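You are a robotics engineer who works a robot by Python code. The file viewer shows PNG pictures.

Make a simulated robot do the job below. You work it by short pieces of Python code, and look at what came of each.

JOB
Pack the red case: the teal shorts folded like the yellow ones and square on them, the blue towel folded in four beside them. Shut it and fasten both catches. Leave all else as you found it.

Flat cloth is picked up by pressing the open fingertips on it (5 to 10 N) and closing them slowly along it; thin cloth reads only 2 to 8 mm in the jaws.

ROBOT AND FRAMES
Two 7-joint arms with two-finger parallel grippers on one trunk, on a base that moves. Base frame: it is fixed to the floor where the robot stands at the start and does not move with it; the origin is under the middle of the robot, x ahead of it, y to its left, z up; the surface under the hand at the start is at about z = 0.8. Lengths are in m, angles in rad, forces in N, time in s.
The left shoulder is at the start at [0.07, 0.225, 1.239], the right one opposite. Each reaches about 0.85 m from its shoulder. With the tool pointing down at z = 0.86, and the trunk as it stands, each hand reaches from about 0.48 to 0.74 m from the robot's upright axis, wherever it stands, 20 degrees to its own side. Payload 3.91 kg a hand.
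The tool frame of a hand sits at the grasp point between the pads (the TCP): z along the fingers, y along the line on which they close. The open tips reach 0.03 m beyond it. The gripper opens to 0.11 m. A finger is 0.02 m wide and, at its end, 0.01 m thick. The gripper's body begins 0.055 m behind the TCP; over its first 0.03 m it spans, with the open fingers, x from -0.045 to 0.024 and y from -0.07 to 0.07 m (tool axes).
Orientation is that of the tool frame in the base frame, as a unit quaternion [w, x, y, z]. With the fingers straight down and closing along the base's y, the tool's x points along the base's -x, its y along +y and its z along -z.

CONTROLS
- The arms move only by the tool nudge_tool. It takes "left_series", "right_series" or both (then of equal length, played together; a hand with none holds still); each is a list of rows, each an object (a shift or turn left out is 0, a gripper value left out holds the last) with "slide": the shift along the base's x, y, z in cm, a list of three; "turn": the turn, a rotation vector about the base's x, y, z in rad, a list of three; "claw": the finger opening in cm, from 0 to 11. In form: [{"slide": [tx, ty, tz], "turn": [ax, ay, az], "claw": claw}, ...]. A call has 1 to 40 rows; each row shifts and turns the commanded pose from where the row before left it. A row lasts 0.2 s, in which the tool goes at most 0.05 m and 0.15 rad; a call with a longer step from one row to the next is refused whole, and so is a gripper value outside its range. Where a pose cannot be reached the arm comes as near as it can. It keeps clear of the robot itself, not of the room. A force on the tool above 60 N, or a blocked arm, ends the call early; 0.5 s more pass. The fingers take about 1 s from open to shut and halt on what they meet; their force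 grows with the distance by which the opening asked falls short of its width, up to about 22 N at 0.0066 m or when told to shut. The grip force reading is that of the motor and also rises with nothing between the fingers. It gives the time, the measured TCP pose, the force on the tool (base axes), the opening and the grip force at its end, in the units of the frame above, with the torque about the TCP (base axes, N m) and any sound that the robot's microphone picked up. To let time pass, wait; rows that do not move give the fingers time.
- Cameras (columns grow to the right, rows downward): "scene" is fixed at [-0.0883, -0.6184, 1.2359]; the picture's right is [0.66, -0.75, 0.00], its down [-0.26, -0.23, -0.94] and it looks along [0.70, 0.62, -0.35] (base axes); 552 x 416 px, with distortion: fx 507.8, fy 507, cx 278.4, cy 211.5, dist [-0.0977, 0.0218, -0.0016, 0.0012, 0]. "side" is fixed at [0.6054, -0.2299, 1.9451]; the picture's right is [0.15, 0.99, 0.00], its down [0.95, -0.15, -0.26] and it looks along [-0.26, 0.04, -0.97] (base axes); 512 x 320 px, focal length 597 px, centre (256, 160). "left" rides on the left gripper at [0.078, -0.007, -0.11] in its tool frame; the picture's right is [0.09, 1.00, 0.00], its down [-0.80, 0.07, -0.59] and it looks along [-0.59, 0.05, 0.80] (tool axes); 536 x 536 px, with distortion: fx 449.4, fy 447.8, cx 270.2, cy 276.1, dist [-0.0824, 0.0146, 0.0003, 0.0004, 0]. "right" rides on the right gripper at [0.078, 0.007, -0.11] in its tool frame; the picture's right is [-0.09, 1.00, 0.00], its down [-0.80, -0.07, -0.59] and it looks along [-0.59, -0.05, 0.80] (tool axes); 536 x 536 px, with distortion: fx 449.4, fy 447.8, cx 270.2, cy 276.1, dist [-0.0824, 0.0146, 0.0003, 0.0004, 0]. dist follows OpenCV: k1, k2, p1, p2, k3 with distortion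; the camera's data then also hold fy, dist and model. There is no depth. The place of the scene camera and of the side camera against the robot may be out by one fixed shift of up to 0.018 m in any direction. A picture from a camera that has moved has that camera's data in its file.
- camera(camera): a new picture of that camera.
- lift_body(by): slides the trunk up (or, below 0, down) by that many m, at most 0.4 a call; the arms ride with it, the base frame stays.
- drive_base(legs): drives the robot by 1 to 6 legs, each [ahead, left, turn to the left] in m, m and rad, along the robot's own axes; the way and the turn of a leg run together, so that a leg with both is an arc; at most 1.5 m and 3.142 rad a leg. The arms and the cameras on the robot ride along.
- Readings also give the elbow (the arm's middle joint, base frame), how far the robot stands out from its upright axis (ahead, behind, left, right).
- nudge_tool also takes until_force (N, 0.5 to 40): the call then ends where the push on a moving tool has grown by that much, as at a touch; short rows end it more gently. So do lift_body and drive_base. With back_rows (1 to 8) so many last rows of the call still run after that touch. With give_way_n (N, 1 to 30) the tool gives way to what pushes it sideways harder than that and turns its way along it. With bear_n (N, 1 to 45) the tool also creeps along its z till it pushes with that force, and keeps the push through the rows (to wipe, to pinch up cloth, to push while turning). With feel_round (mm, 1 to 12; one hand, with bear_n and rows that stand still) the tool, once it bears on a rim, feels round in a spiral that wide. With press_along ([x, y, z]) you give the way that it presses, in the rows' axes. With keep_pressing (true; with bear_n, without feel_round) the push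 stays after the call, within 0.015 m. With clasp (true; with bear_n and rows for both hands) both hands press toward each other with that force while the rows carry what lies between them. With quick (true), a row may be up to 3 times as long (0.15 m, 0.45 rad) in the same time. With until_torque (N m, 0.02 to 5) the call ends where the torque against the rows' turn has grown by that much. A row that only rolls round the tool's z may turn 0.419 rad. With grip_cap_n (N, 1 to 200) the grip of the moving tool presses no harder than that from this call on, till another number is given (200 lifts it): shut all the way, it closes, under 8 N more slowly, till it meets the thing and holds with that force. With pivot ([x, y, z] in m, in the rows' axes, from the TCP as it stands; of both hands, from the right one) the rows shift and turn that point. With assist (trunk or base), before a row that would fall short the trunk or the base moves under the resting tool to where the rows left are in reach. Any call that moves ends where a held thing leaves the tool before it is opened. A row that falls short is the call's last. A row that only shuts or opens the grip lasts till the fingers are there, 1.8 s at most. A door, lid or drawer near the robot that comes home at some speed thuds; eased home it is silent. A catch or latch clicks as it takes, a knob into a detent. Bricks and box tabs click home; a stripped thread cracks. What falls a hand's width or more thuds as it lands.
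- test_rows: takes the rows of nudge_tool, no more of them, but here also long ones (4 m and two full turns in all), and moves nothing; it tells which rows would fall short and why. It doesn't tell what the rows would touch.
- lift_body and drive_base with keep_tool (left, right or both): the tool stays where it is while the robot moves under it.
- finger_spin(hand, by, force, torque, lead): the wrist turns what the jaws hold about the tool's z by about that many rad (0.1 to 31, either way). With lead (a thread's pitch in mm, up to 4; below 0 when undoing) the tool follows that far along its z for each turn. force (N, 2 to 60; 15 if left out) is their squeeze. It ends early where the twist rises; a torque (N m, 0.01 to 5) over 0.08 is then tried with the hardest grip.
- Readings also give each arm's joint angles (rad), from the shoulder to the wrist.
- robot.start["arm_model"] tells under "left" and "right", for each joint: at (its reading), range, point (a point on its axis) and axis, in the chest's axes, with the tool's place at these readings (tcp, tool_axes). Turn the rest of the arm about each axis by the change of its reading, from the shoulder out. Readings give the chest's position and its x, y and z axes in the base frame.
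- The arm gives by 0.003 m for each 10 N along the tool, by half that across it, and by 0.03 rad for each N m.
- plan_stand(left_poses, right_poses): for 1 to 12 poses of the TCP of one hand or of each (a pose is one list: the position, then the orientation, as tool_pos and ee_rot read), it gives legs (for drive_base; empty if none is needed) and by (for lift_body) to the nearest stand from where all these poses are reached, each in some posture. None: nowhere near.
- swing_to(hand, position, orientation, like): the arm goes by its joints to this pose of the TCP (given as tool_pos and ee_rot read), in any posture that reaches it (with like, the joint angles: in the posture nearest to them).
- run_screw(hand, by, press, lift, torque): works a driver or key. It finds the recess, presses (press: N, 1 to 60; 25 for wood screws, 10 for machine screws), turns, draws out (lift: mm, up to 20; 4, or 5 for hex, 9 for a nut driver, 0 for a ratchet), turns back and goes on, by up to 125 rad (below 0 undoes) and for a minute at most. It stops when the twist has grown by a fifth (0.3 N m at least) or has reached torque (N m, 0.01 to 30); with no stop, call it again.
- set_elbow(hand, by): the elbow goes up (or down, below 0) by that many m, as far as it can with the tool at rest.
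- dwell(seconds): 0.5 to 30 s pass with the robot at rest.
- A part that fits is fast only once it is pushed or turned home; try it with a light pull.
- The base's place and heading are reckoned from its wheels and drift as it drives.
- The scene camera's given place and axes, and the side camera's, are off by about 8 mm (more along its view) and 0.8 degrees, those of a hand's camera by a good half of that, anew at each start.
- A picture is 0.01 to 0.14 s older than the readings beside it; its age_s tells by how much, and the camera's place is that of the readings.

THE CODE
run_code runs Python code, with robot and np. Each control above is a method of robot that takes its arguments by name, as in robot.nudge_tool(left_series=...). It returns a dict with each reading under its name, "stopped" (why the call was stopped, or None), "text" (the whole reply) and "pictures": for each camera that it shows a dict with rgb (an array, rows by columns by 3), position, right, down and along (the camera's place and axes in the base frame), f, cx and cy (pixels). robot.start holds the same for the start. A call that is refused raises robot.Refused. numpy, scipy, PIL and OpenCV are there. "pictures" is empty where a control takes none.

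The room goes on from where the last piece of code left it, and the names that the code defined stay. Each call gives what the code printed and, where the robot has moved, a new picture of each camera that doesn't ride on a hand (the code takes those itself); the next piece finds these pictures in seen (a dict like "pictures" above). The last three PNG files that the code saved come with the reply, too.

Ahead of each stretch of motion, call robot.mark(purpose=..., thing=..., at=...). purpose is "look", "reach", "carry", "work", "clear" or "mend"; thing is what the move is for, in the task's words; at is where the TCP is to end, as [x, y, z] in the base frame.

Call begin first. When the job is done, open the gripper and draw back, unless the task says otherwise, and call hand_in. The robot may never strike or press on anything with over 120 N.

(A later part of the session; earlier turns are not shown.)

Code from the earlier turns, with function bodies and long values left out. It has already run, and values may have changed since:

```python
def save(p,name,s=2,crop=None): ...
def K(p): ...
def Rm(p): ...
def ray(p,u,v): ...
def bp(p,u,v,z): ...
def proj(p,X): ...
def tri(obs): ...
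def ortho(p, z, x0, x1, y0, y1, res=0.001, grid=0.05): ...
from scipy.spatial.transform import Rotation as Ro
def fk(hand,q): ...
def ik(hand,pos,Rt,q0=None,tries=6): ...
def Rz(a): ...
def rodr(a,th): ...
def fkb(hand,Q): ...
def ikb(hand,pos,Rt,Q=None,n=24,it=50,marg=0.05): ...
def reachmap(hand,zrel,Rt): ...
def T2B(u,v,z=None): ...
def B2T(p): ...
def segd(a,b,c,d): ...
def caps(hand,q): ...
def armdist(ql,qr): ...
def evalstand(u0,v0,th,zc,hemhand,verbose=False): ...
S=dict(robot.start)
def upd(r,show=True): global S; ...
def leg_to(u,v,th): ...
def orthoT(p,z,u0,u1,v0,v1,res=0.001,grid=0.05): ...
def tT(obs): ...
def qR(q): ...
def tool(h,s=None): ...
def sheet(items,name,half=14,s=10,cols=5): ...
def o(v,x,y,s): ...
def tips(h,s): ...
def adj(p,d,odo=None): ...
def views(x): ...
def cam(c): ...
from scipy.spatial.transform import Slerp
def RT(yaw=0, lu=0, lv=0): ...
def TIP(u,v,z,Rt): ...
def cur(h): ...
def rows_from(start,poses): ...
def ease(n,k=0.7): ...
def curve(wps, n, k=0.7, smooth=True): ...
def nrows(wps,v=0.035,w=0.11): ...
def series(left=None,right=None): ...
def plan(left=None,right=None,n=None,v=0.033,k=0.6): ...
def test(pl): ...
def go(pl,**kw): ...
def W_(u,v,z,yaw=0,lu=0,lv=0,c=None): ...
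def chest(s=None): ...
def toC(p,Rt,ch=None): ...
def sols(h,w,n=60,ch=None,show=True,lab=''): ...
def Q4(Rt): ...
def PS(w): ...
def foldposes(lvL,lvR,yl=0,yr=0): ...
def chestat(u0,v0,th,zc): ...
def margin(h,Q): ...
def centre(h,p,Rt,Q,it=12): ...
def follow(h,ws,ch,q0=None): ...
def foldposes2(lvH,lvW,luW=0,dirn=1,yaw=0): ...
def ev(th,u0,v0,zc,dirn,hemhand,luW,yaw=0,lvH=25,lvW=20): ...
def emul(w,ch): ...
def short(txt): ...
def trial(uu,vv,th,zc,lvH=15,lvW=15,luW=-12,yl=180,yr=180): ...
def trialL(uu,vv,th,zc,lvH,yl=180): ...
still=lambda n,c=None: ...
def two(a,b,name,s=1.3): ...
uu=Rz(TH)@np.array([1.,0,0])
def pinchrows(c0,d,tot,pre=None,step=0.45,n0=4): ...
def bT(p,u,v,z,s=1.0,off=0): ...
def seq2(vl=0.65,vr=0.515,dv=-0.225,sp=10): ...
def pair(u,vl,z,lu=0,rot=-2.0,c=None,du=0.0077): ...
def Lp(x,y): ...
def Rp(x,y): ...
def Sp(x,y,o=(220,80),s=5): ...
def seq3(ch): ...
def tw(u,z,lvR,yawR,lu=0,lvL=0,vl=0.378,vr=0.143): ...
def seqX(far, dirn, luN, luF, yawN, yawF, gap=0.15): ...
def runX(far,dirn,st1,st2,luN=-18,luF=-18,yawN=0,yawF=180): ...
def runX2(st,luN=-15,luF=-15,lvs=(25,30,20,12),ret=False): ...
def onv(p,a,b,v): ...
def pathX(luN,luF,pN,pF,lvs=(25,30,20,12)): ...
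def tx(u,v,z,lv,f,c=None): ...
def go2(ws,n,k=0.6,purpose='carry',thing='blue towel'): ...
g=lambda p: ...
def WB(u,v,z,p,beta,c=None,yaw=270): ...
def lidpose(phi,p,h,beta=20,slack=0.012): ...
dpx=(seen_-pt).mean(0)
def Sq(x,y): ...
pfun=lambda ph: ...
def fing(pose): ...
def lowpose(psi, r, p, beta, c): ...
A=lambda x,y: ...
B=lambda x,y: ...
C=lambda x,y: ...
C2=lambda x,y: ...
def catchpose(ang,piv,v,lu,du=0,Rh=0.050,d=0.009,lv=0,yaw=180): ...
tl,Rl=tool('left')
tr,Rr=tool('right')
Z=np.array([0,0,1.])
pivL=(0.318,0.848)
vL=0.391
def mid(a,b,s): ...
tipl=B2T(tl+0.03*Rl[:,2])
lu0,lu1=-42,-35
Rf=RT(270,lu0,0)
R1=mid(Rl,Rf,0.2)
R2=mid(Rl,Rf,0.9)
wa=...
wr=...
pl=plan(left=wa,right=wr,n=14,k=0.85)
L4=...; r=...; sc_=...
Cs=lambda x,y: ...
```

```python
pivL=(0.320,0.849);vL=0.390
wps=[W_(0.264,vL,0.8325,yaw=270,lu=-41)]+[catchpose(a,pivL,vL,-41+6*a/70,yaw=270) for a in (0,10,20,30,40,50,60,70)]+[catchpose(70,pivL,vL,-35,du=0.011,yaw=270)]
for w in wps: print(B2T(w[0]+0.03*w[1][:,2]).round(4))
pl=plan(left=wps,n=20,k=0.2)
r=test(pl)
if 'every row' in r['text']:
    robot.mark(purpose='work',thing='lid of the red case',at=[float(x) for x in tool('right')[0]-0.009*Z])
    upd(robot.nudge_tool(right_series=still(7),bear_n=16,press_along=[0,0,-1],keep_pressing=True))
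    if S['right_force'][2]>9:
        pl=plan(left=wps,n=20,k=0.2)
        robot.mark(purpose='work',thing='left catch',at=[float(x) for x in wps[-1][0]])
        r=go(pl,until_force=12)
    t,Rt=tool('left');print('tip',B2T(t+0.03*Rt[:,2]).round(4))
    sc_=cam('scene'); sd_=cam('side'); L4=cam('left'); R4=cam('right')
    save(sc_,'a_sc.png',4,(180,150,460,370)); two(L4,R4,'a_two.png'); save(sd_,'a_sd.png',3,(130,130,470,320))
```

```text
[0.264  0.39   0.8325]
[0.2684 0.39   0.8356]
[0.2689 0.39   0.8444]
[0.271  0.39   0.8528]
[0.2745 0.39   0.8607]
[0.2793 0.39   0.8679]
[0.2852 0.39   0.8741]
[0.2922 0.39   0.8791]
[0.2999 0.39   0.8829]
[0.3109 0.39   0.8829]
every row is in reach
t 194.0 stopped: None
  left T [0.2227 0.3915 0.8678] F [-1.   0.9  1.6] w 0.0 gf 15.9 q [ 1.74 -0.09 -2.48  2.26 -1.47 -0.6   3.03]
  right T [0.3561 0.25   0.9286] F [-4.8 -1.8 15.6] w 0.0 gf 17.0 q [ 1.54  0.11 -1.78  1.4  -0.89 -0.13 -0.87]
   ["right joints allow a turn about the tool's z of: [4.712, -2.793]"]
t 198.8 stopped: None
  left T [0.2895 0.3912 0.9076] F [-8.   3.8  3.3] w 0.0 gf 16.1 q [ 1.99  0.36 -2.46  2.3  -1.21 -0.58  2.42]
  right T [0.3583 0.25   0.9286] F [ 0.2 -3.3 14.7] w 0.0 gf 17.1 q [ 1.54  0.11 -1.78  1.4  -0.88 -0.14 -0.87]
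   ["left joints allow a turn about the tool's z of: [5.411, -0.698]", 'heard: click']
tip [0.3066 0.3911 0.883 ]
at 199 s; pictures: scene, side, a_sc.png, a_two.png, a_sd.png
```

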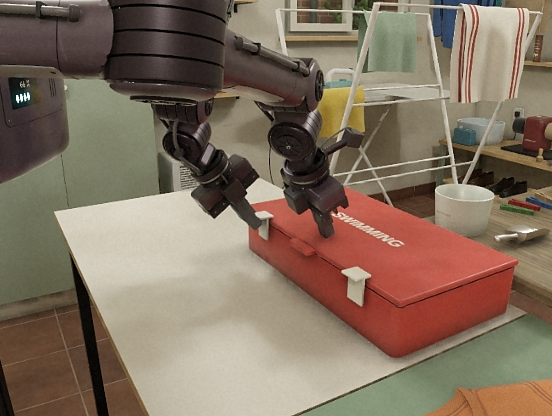

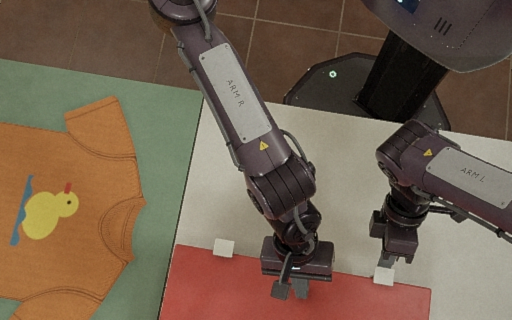

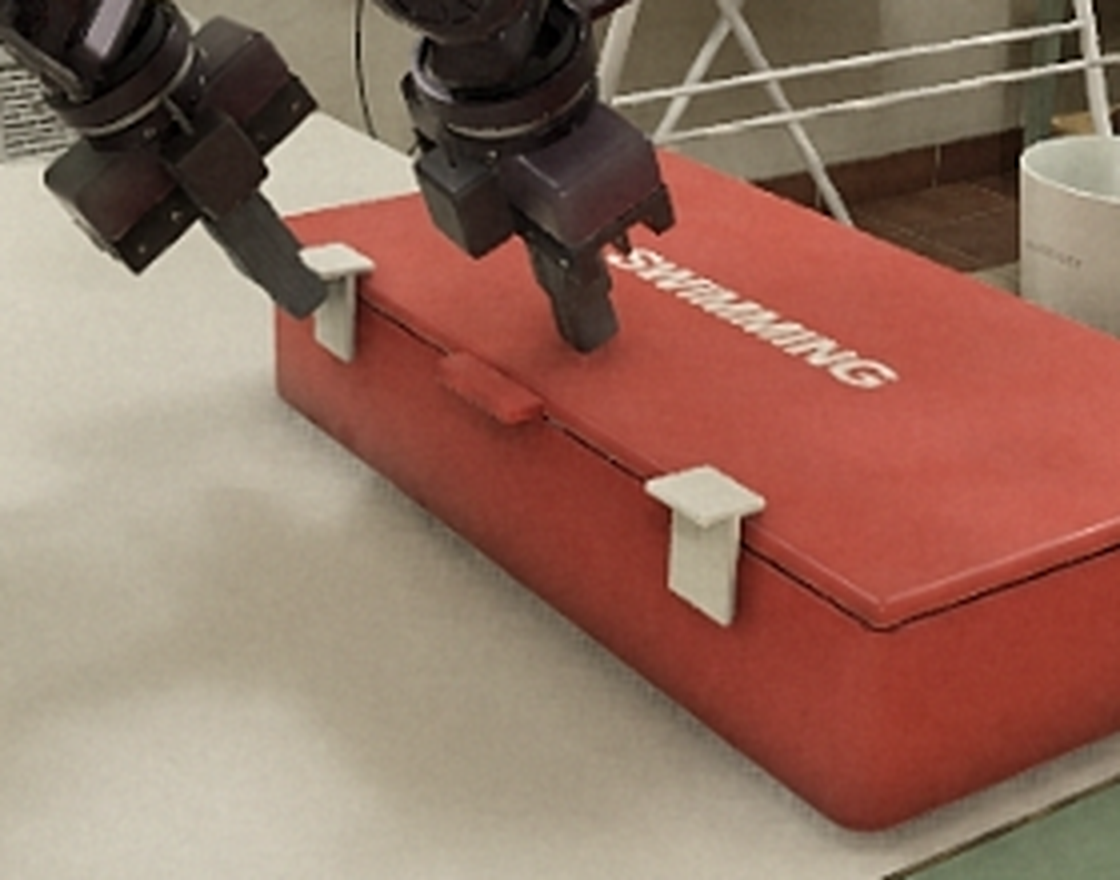

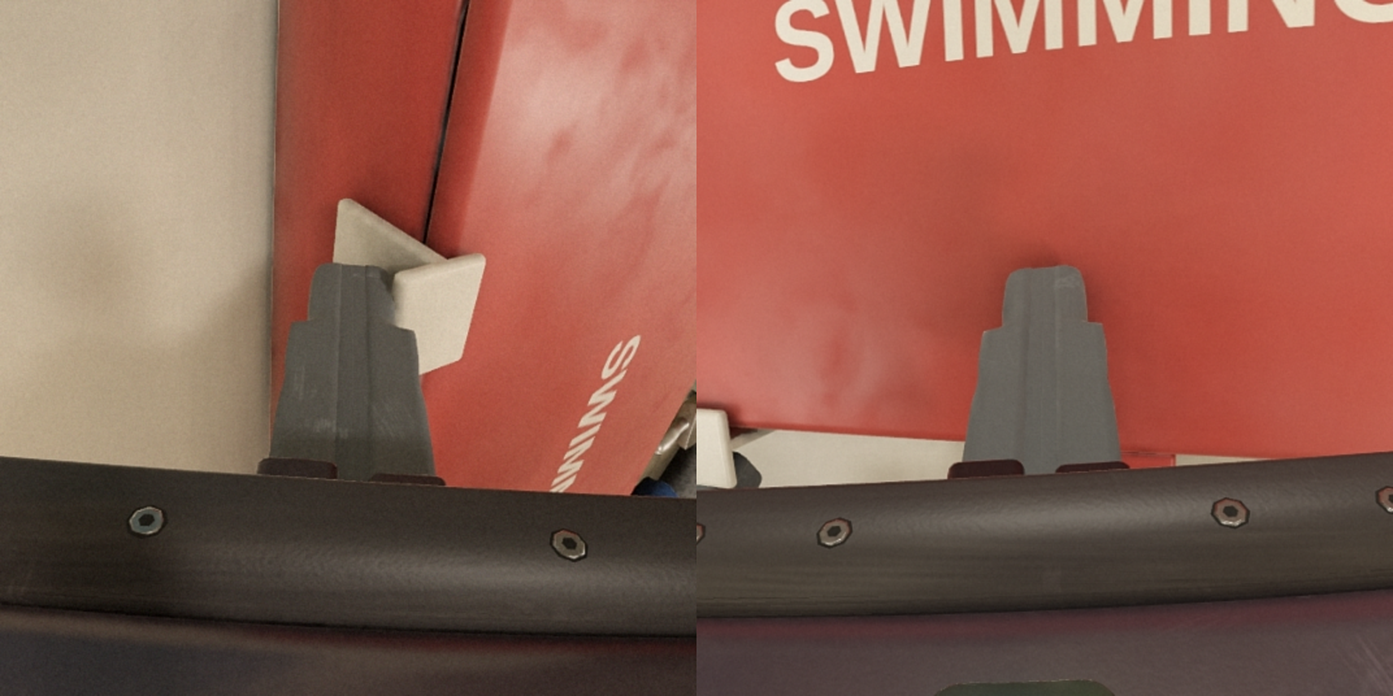

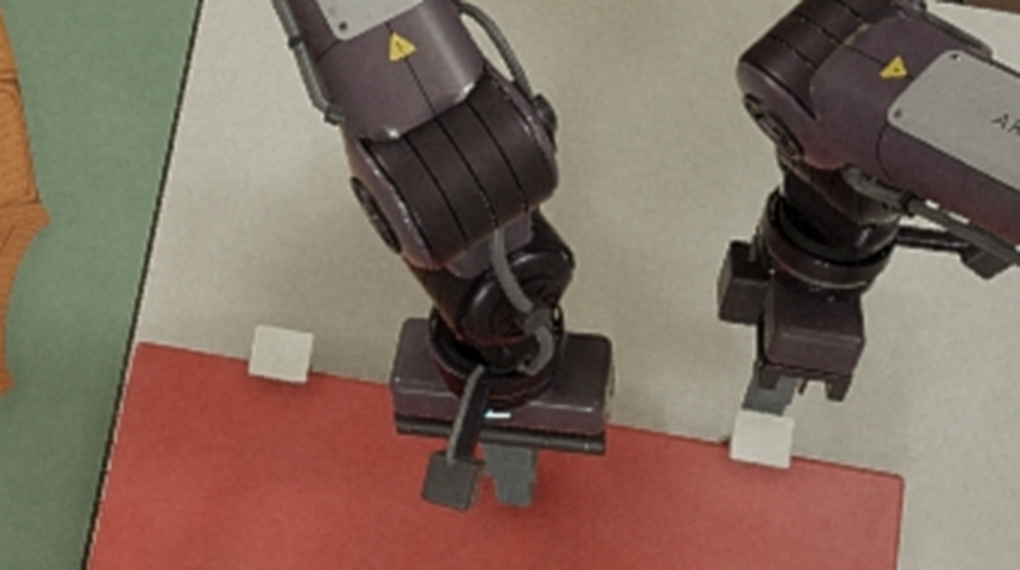

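```python
tl,Rl=tool('left');tr,Rr=tool('right')
wa=[(tl-0.028*uu+0.008*Z,Rl,None),W_(0.268,0.40,0.93,yaw=270,lu=-28),W_(0.255,0.43,1.02,yaw=270,lu=-15,c=7)]
wr=[(tr+0.03*Z-0.004*uu,Rr,None),W_(0.24,0.14,1.02,yaw=180,lu=-20,lv=-5,c=7)]
pl=plan(left=wa,right=wr,n=10,k=0.8)
r=test(pl)
if 'every row' in r['text']:
    robot.mark(purpose='clear',thing='red case',at=[float(x) for x in wa[-1][0]])
    r=go(pl)
    sc_=cam('scene'); sd_=cam('side'); L4=cam('left'); R4=cam('right')
    save(sc_,'a_sc.png',4,(210,160,540,380)); two(L4,R4,'a_two.png')
    first=robot.start['pictures']
    save(np.concatenate([first['scene']['rgb'],sc_['rgb']],1),'a_cmp.png',1.4)
```

```text
left hand would fall short: row 8 (row 8: joint 4, 5 at its end (1 is at the shoulder); short by 0.01 m and 0.017 rad; the last pose is in reach with the trunk moved by -0.05 m; with assist the robot looks for a place from which the rows are in reach)
at 199 s; pictures: scene, side
```

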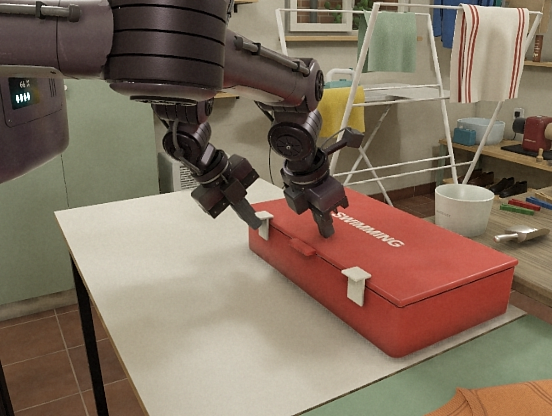

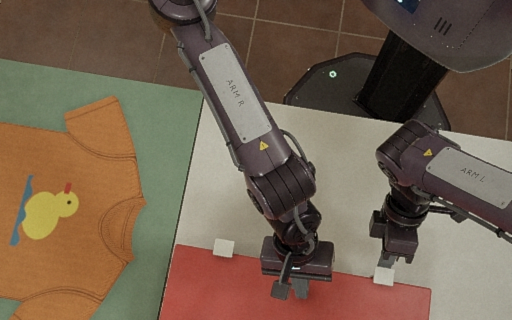

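```python
ok=None
for (u,v,z,lu) in ((0.27,0.41,1.01,-8),(0.28,0.40,1.01,-8),(0.29,0.40,1.0,-5)):
    wa=[(tl-0.028*uu+0.008*Z,Rl,None),W_(0.272,0.395,0.93,yaw=270,lu=-24),W_(u,v,z,yaw=270,lu=lu,c=7)]
    pl=plan(left=wa,right=wr,n=10,k=0.8)
    r=test(pl)
    if 'every row' in r['text']: ok=pl;break
if ok:
    robot.mark(purpose='clear',thing='red case',at=[float(x) for x in wa[-1][0]])
    r=go(ok)
    sc_=cam('scene'); sd_=cam('side'); L4=cam('left'); R4=cam('right')
    save(sc_,'a_sc.png',4,(210,160,540,380)); two(L4,R4,'a_two.png')
    first=robot.start['pictures']
    save(np.concatenate([first['scene']['rgb'],sc_['rgb']],1),'a_cmp.png',1.4)
```

```text
every row is in reach
t 201.7 stopped: None
  left T [0.2701 0.4091 1.0391] F [-1.   1.3  2. ] w 0.0696 gf 0.1 q [ 2.45  0.87 -2.28  2.38 -1.25  0.24  1.92]
  right T [0.2275 0.138  1.0399] F [ 0.  -0.4  0.3] w 0.0704 gf 0.0 q [ 1.79  0.58 -1.65  1.93 -1.25  0.   -0.76]
   ["left joints allow a turn about the tool's z of: [4.887, -1.047]", "right joints allow a turn about the tool's z of: [3.84, -2.618]"]
at 202 s; pictures: scene, side, a_sc.png, a_two.png, a_cmp.png
```

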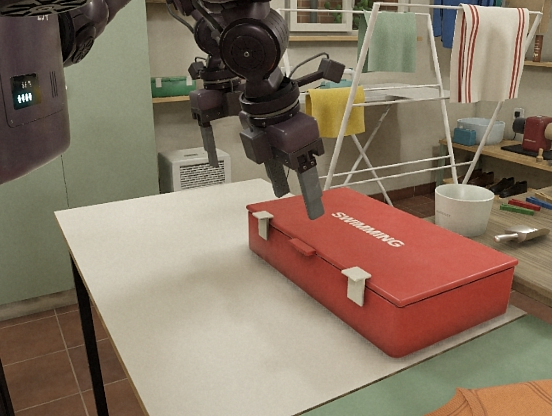

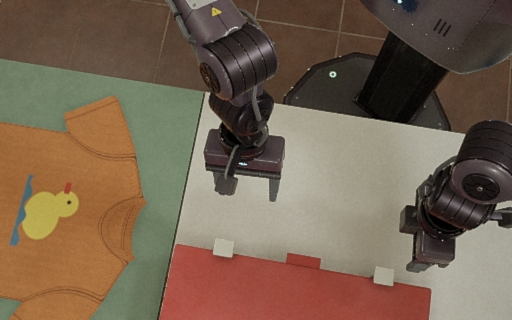

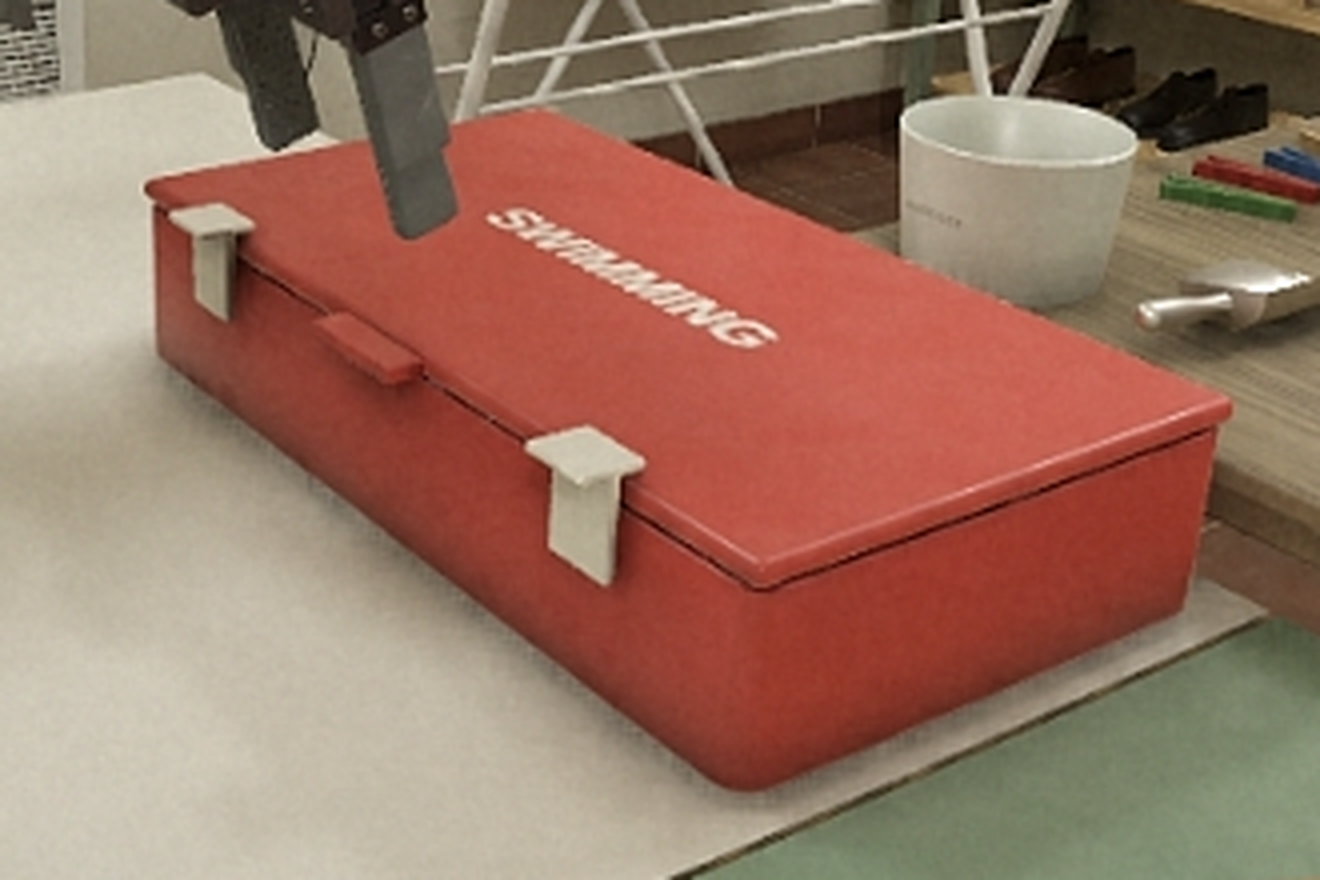

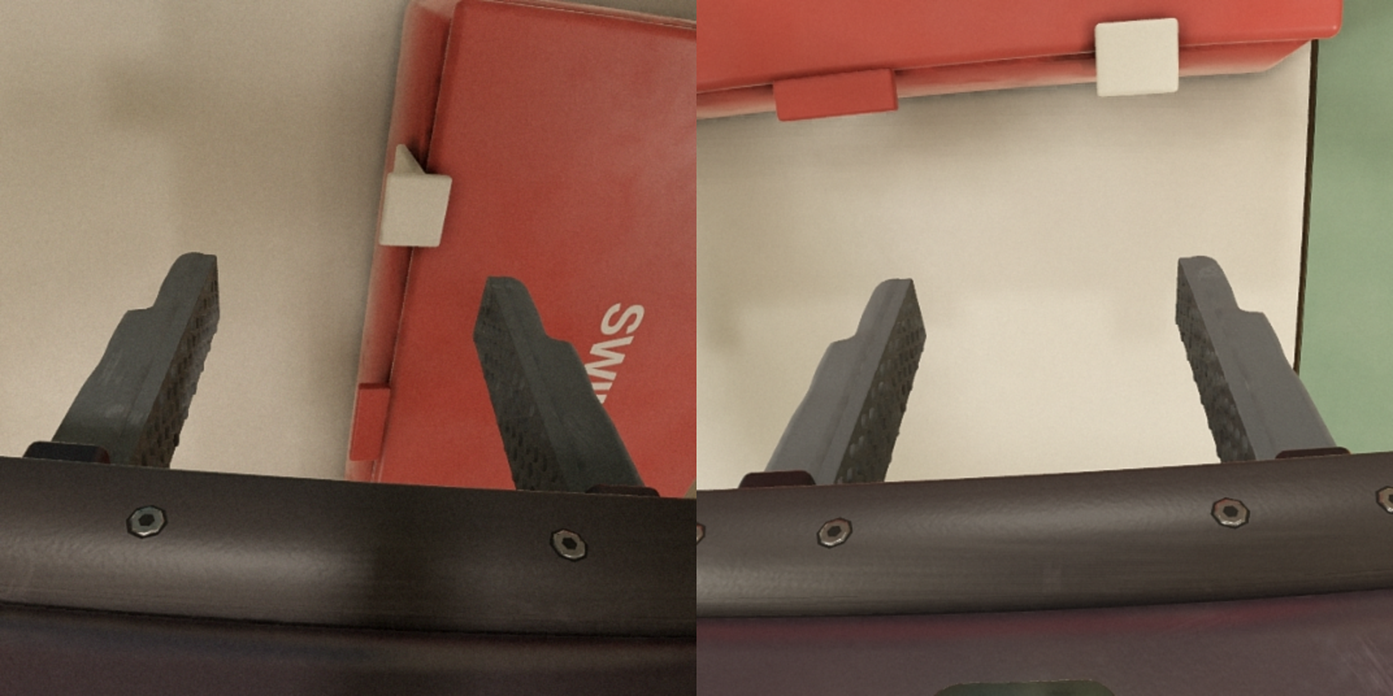

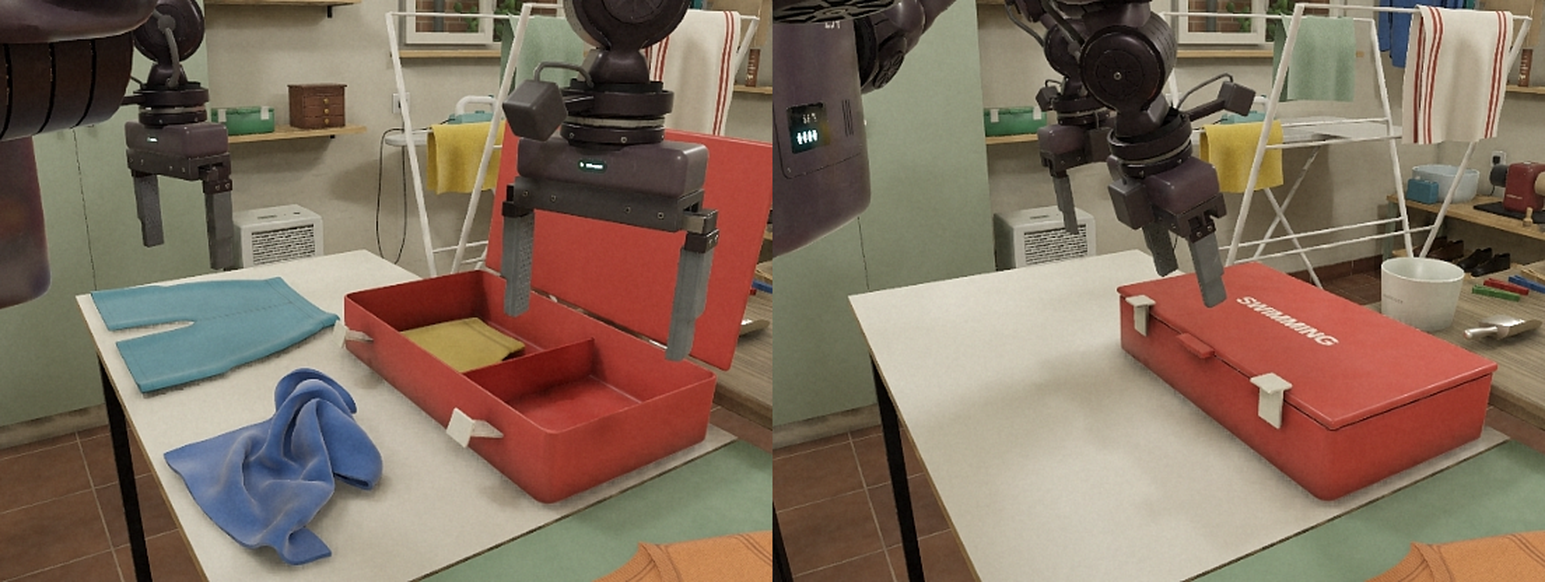

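Request:
hand_in()

```text
Handed in.
```

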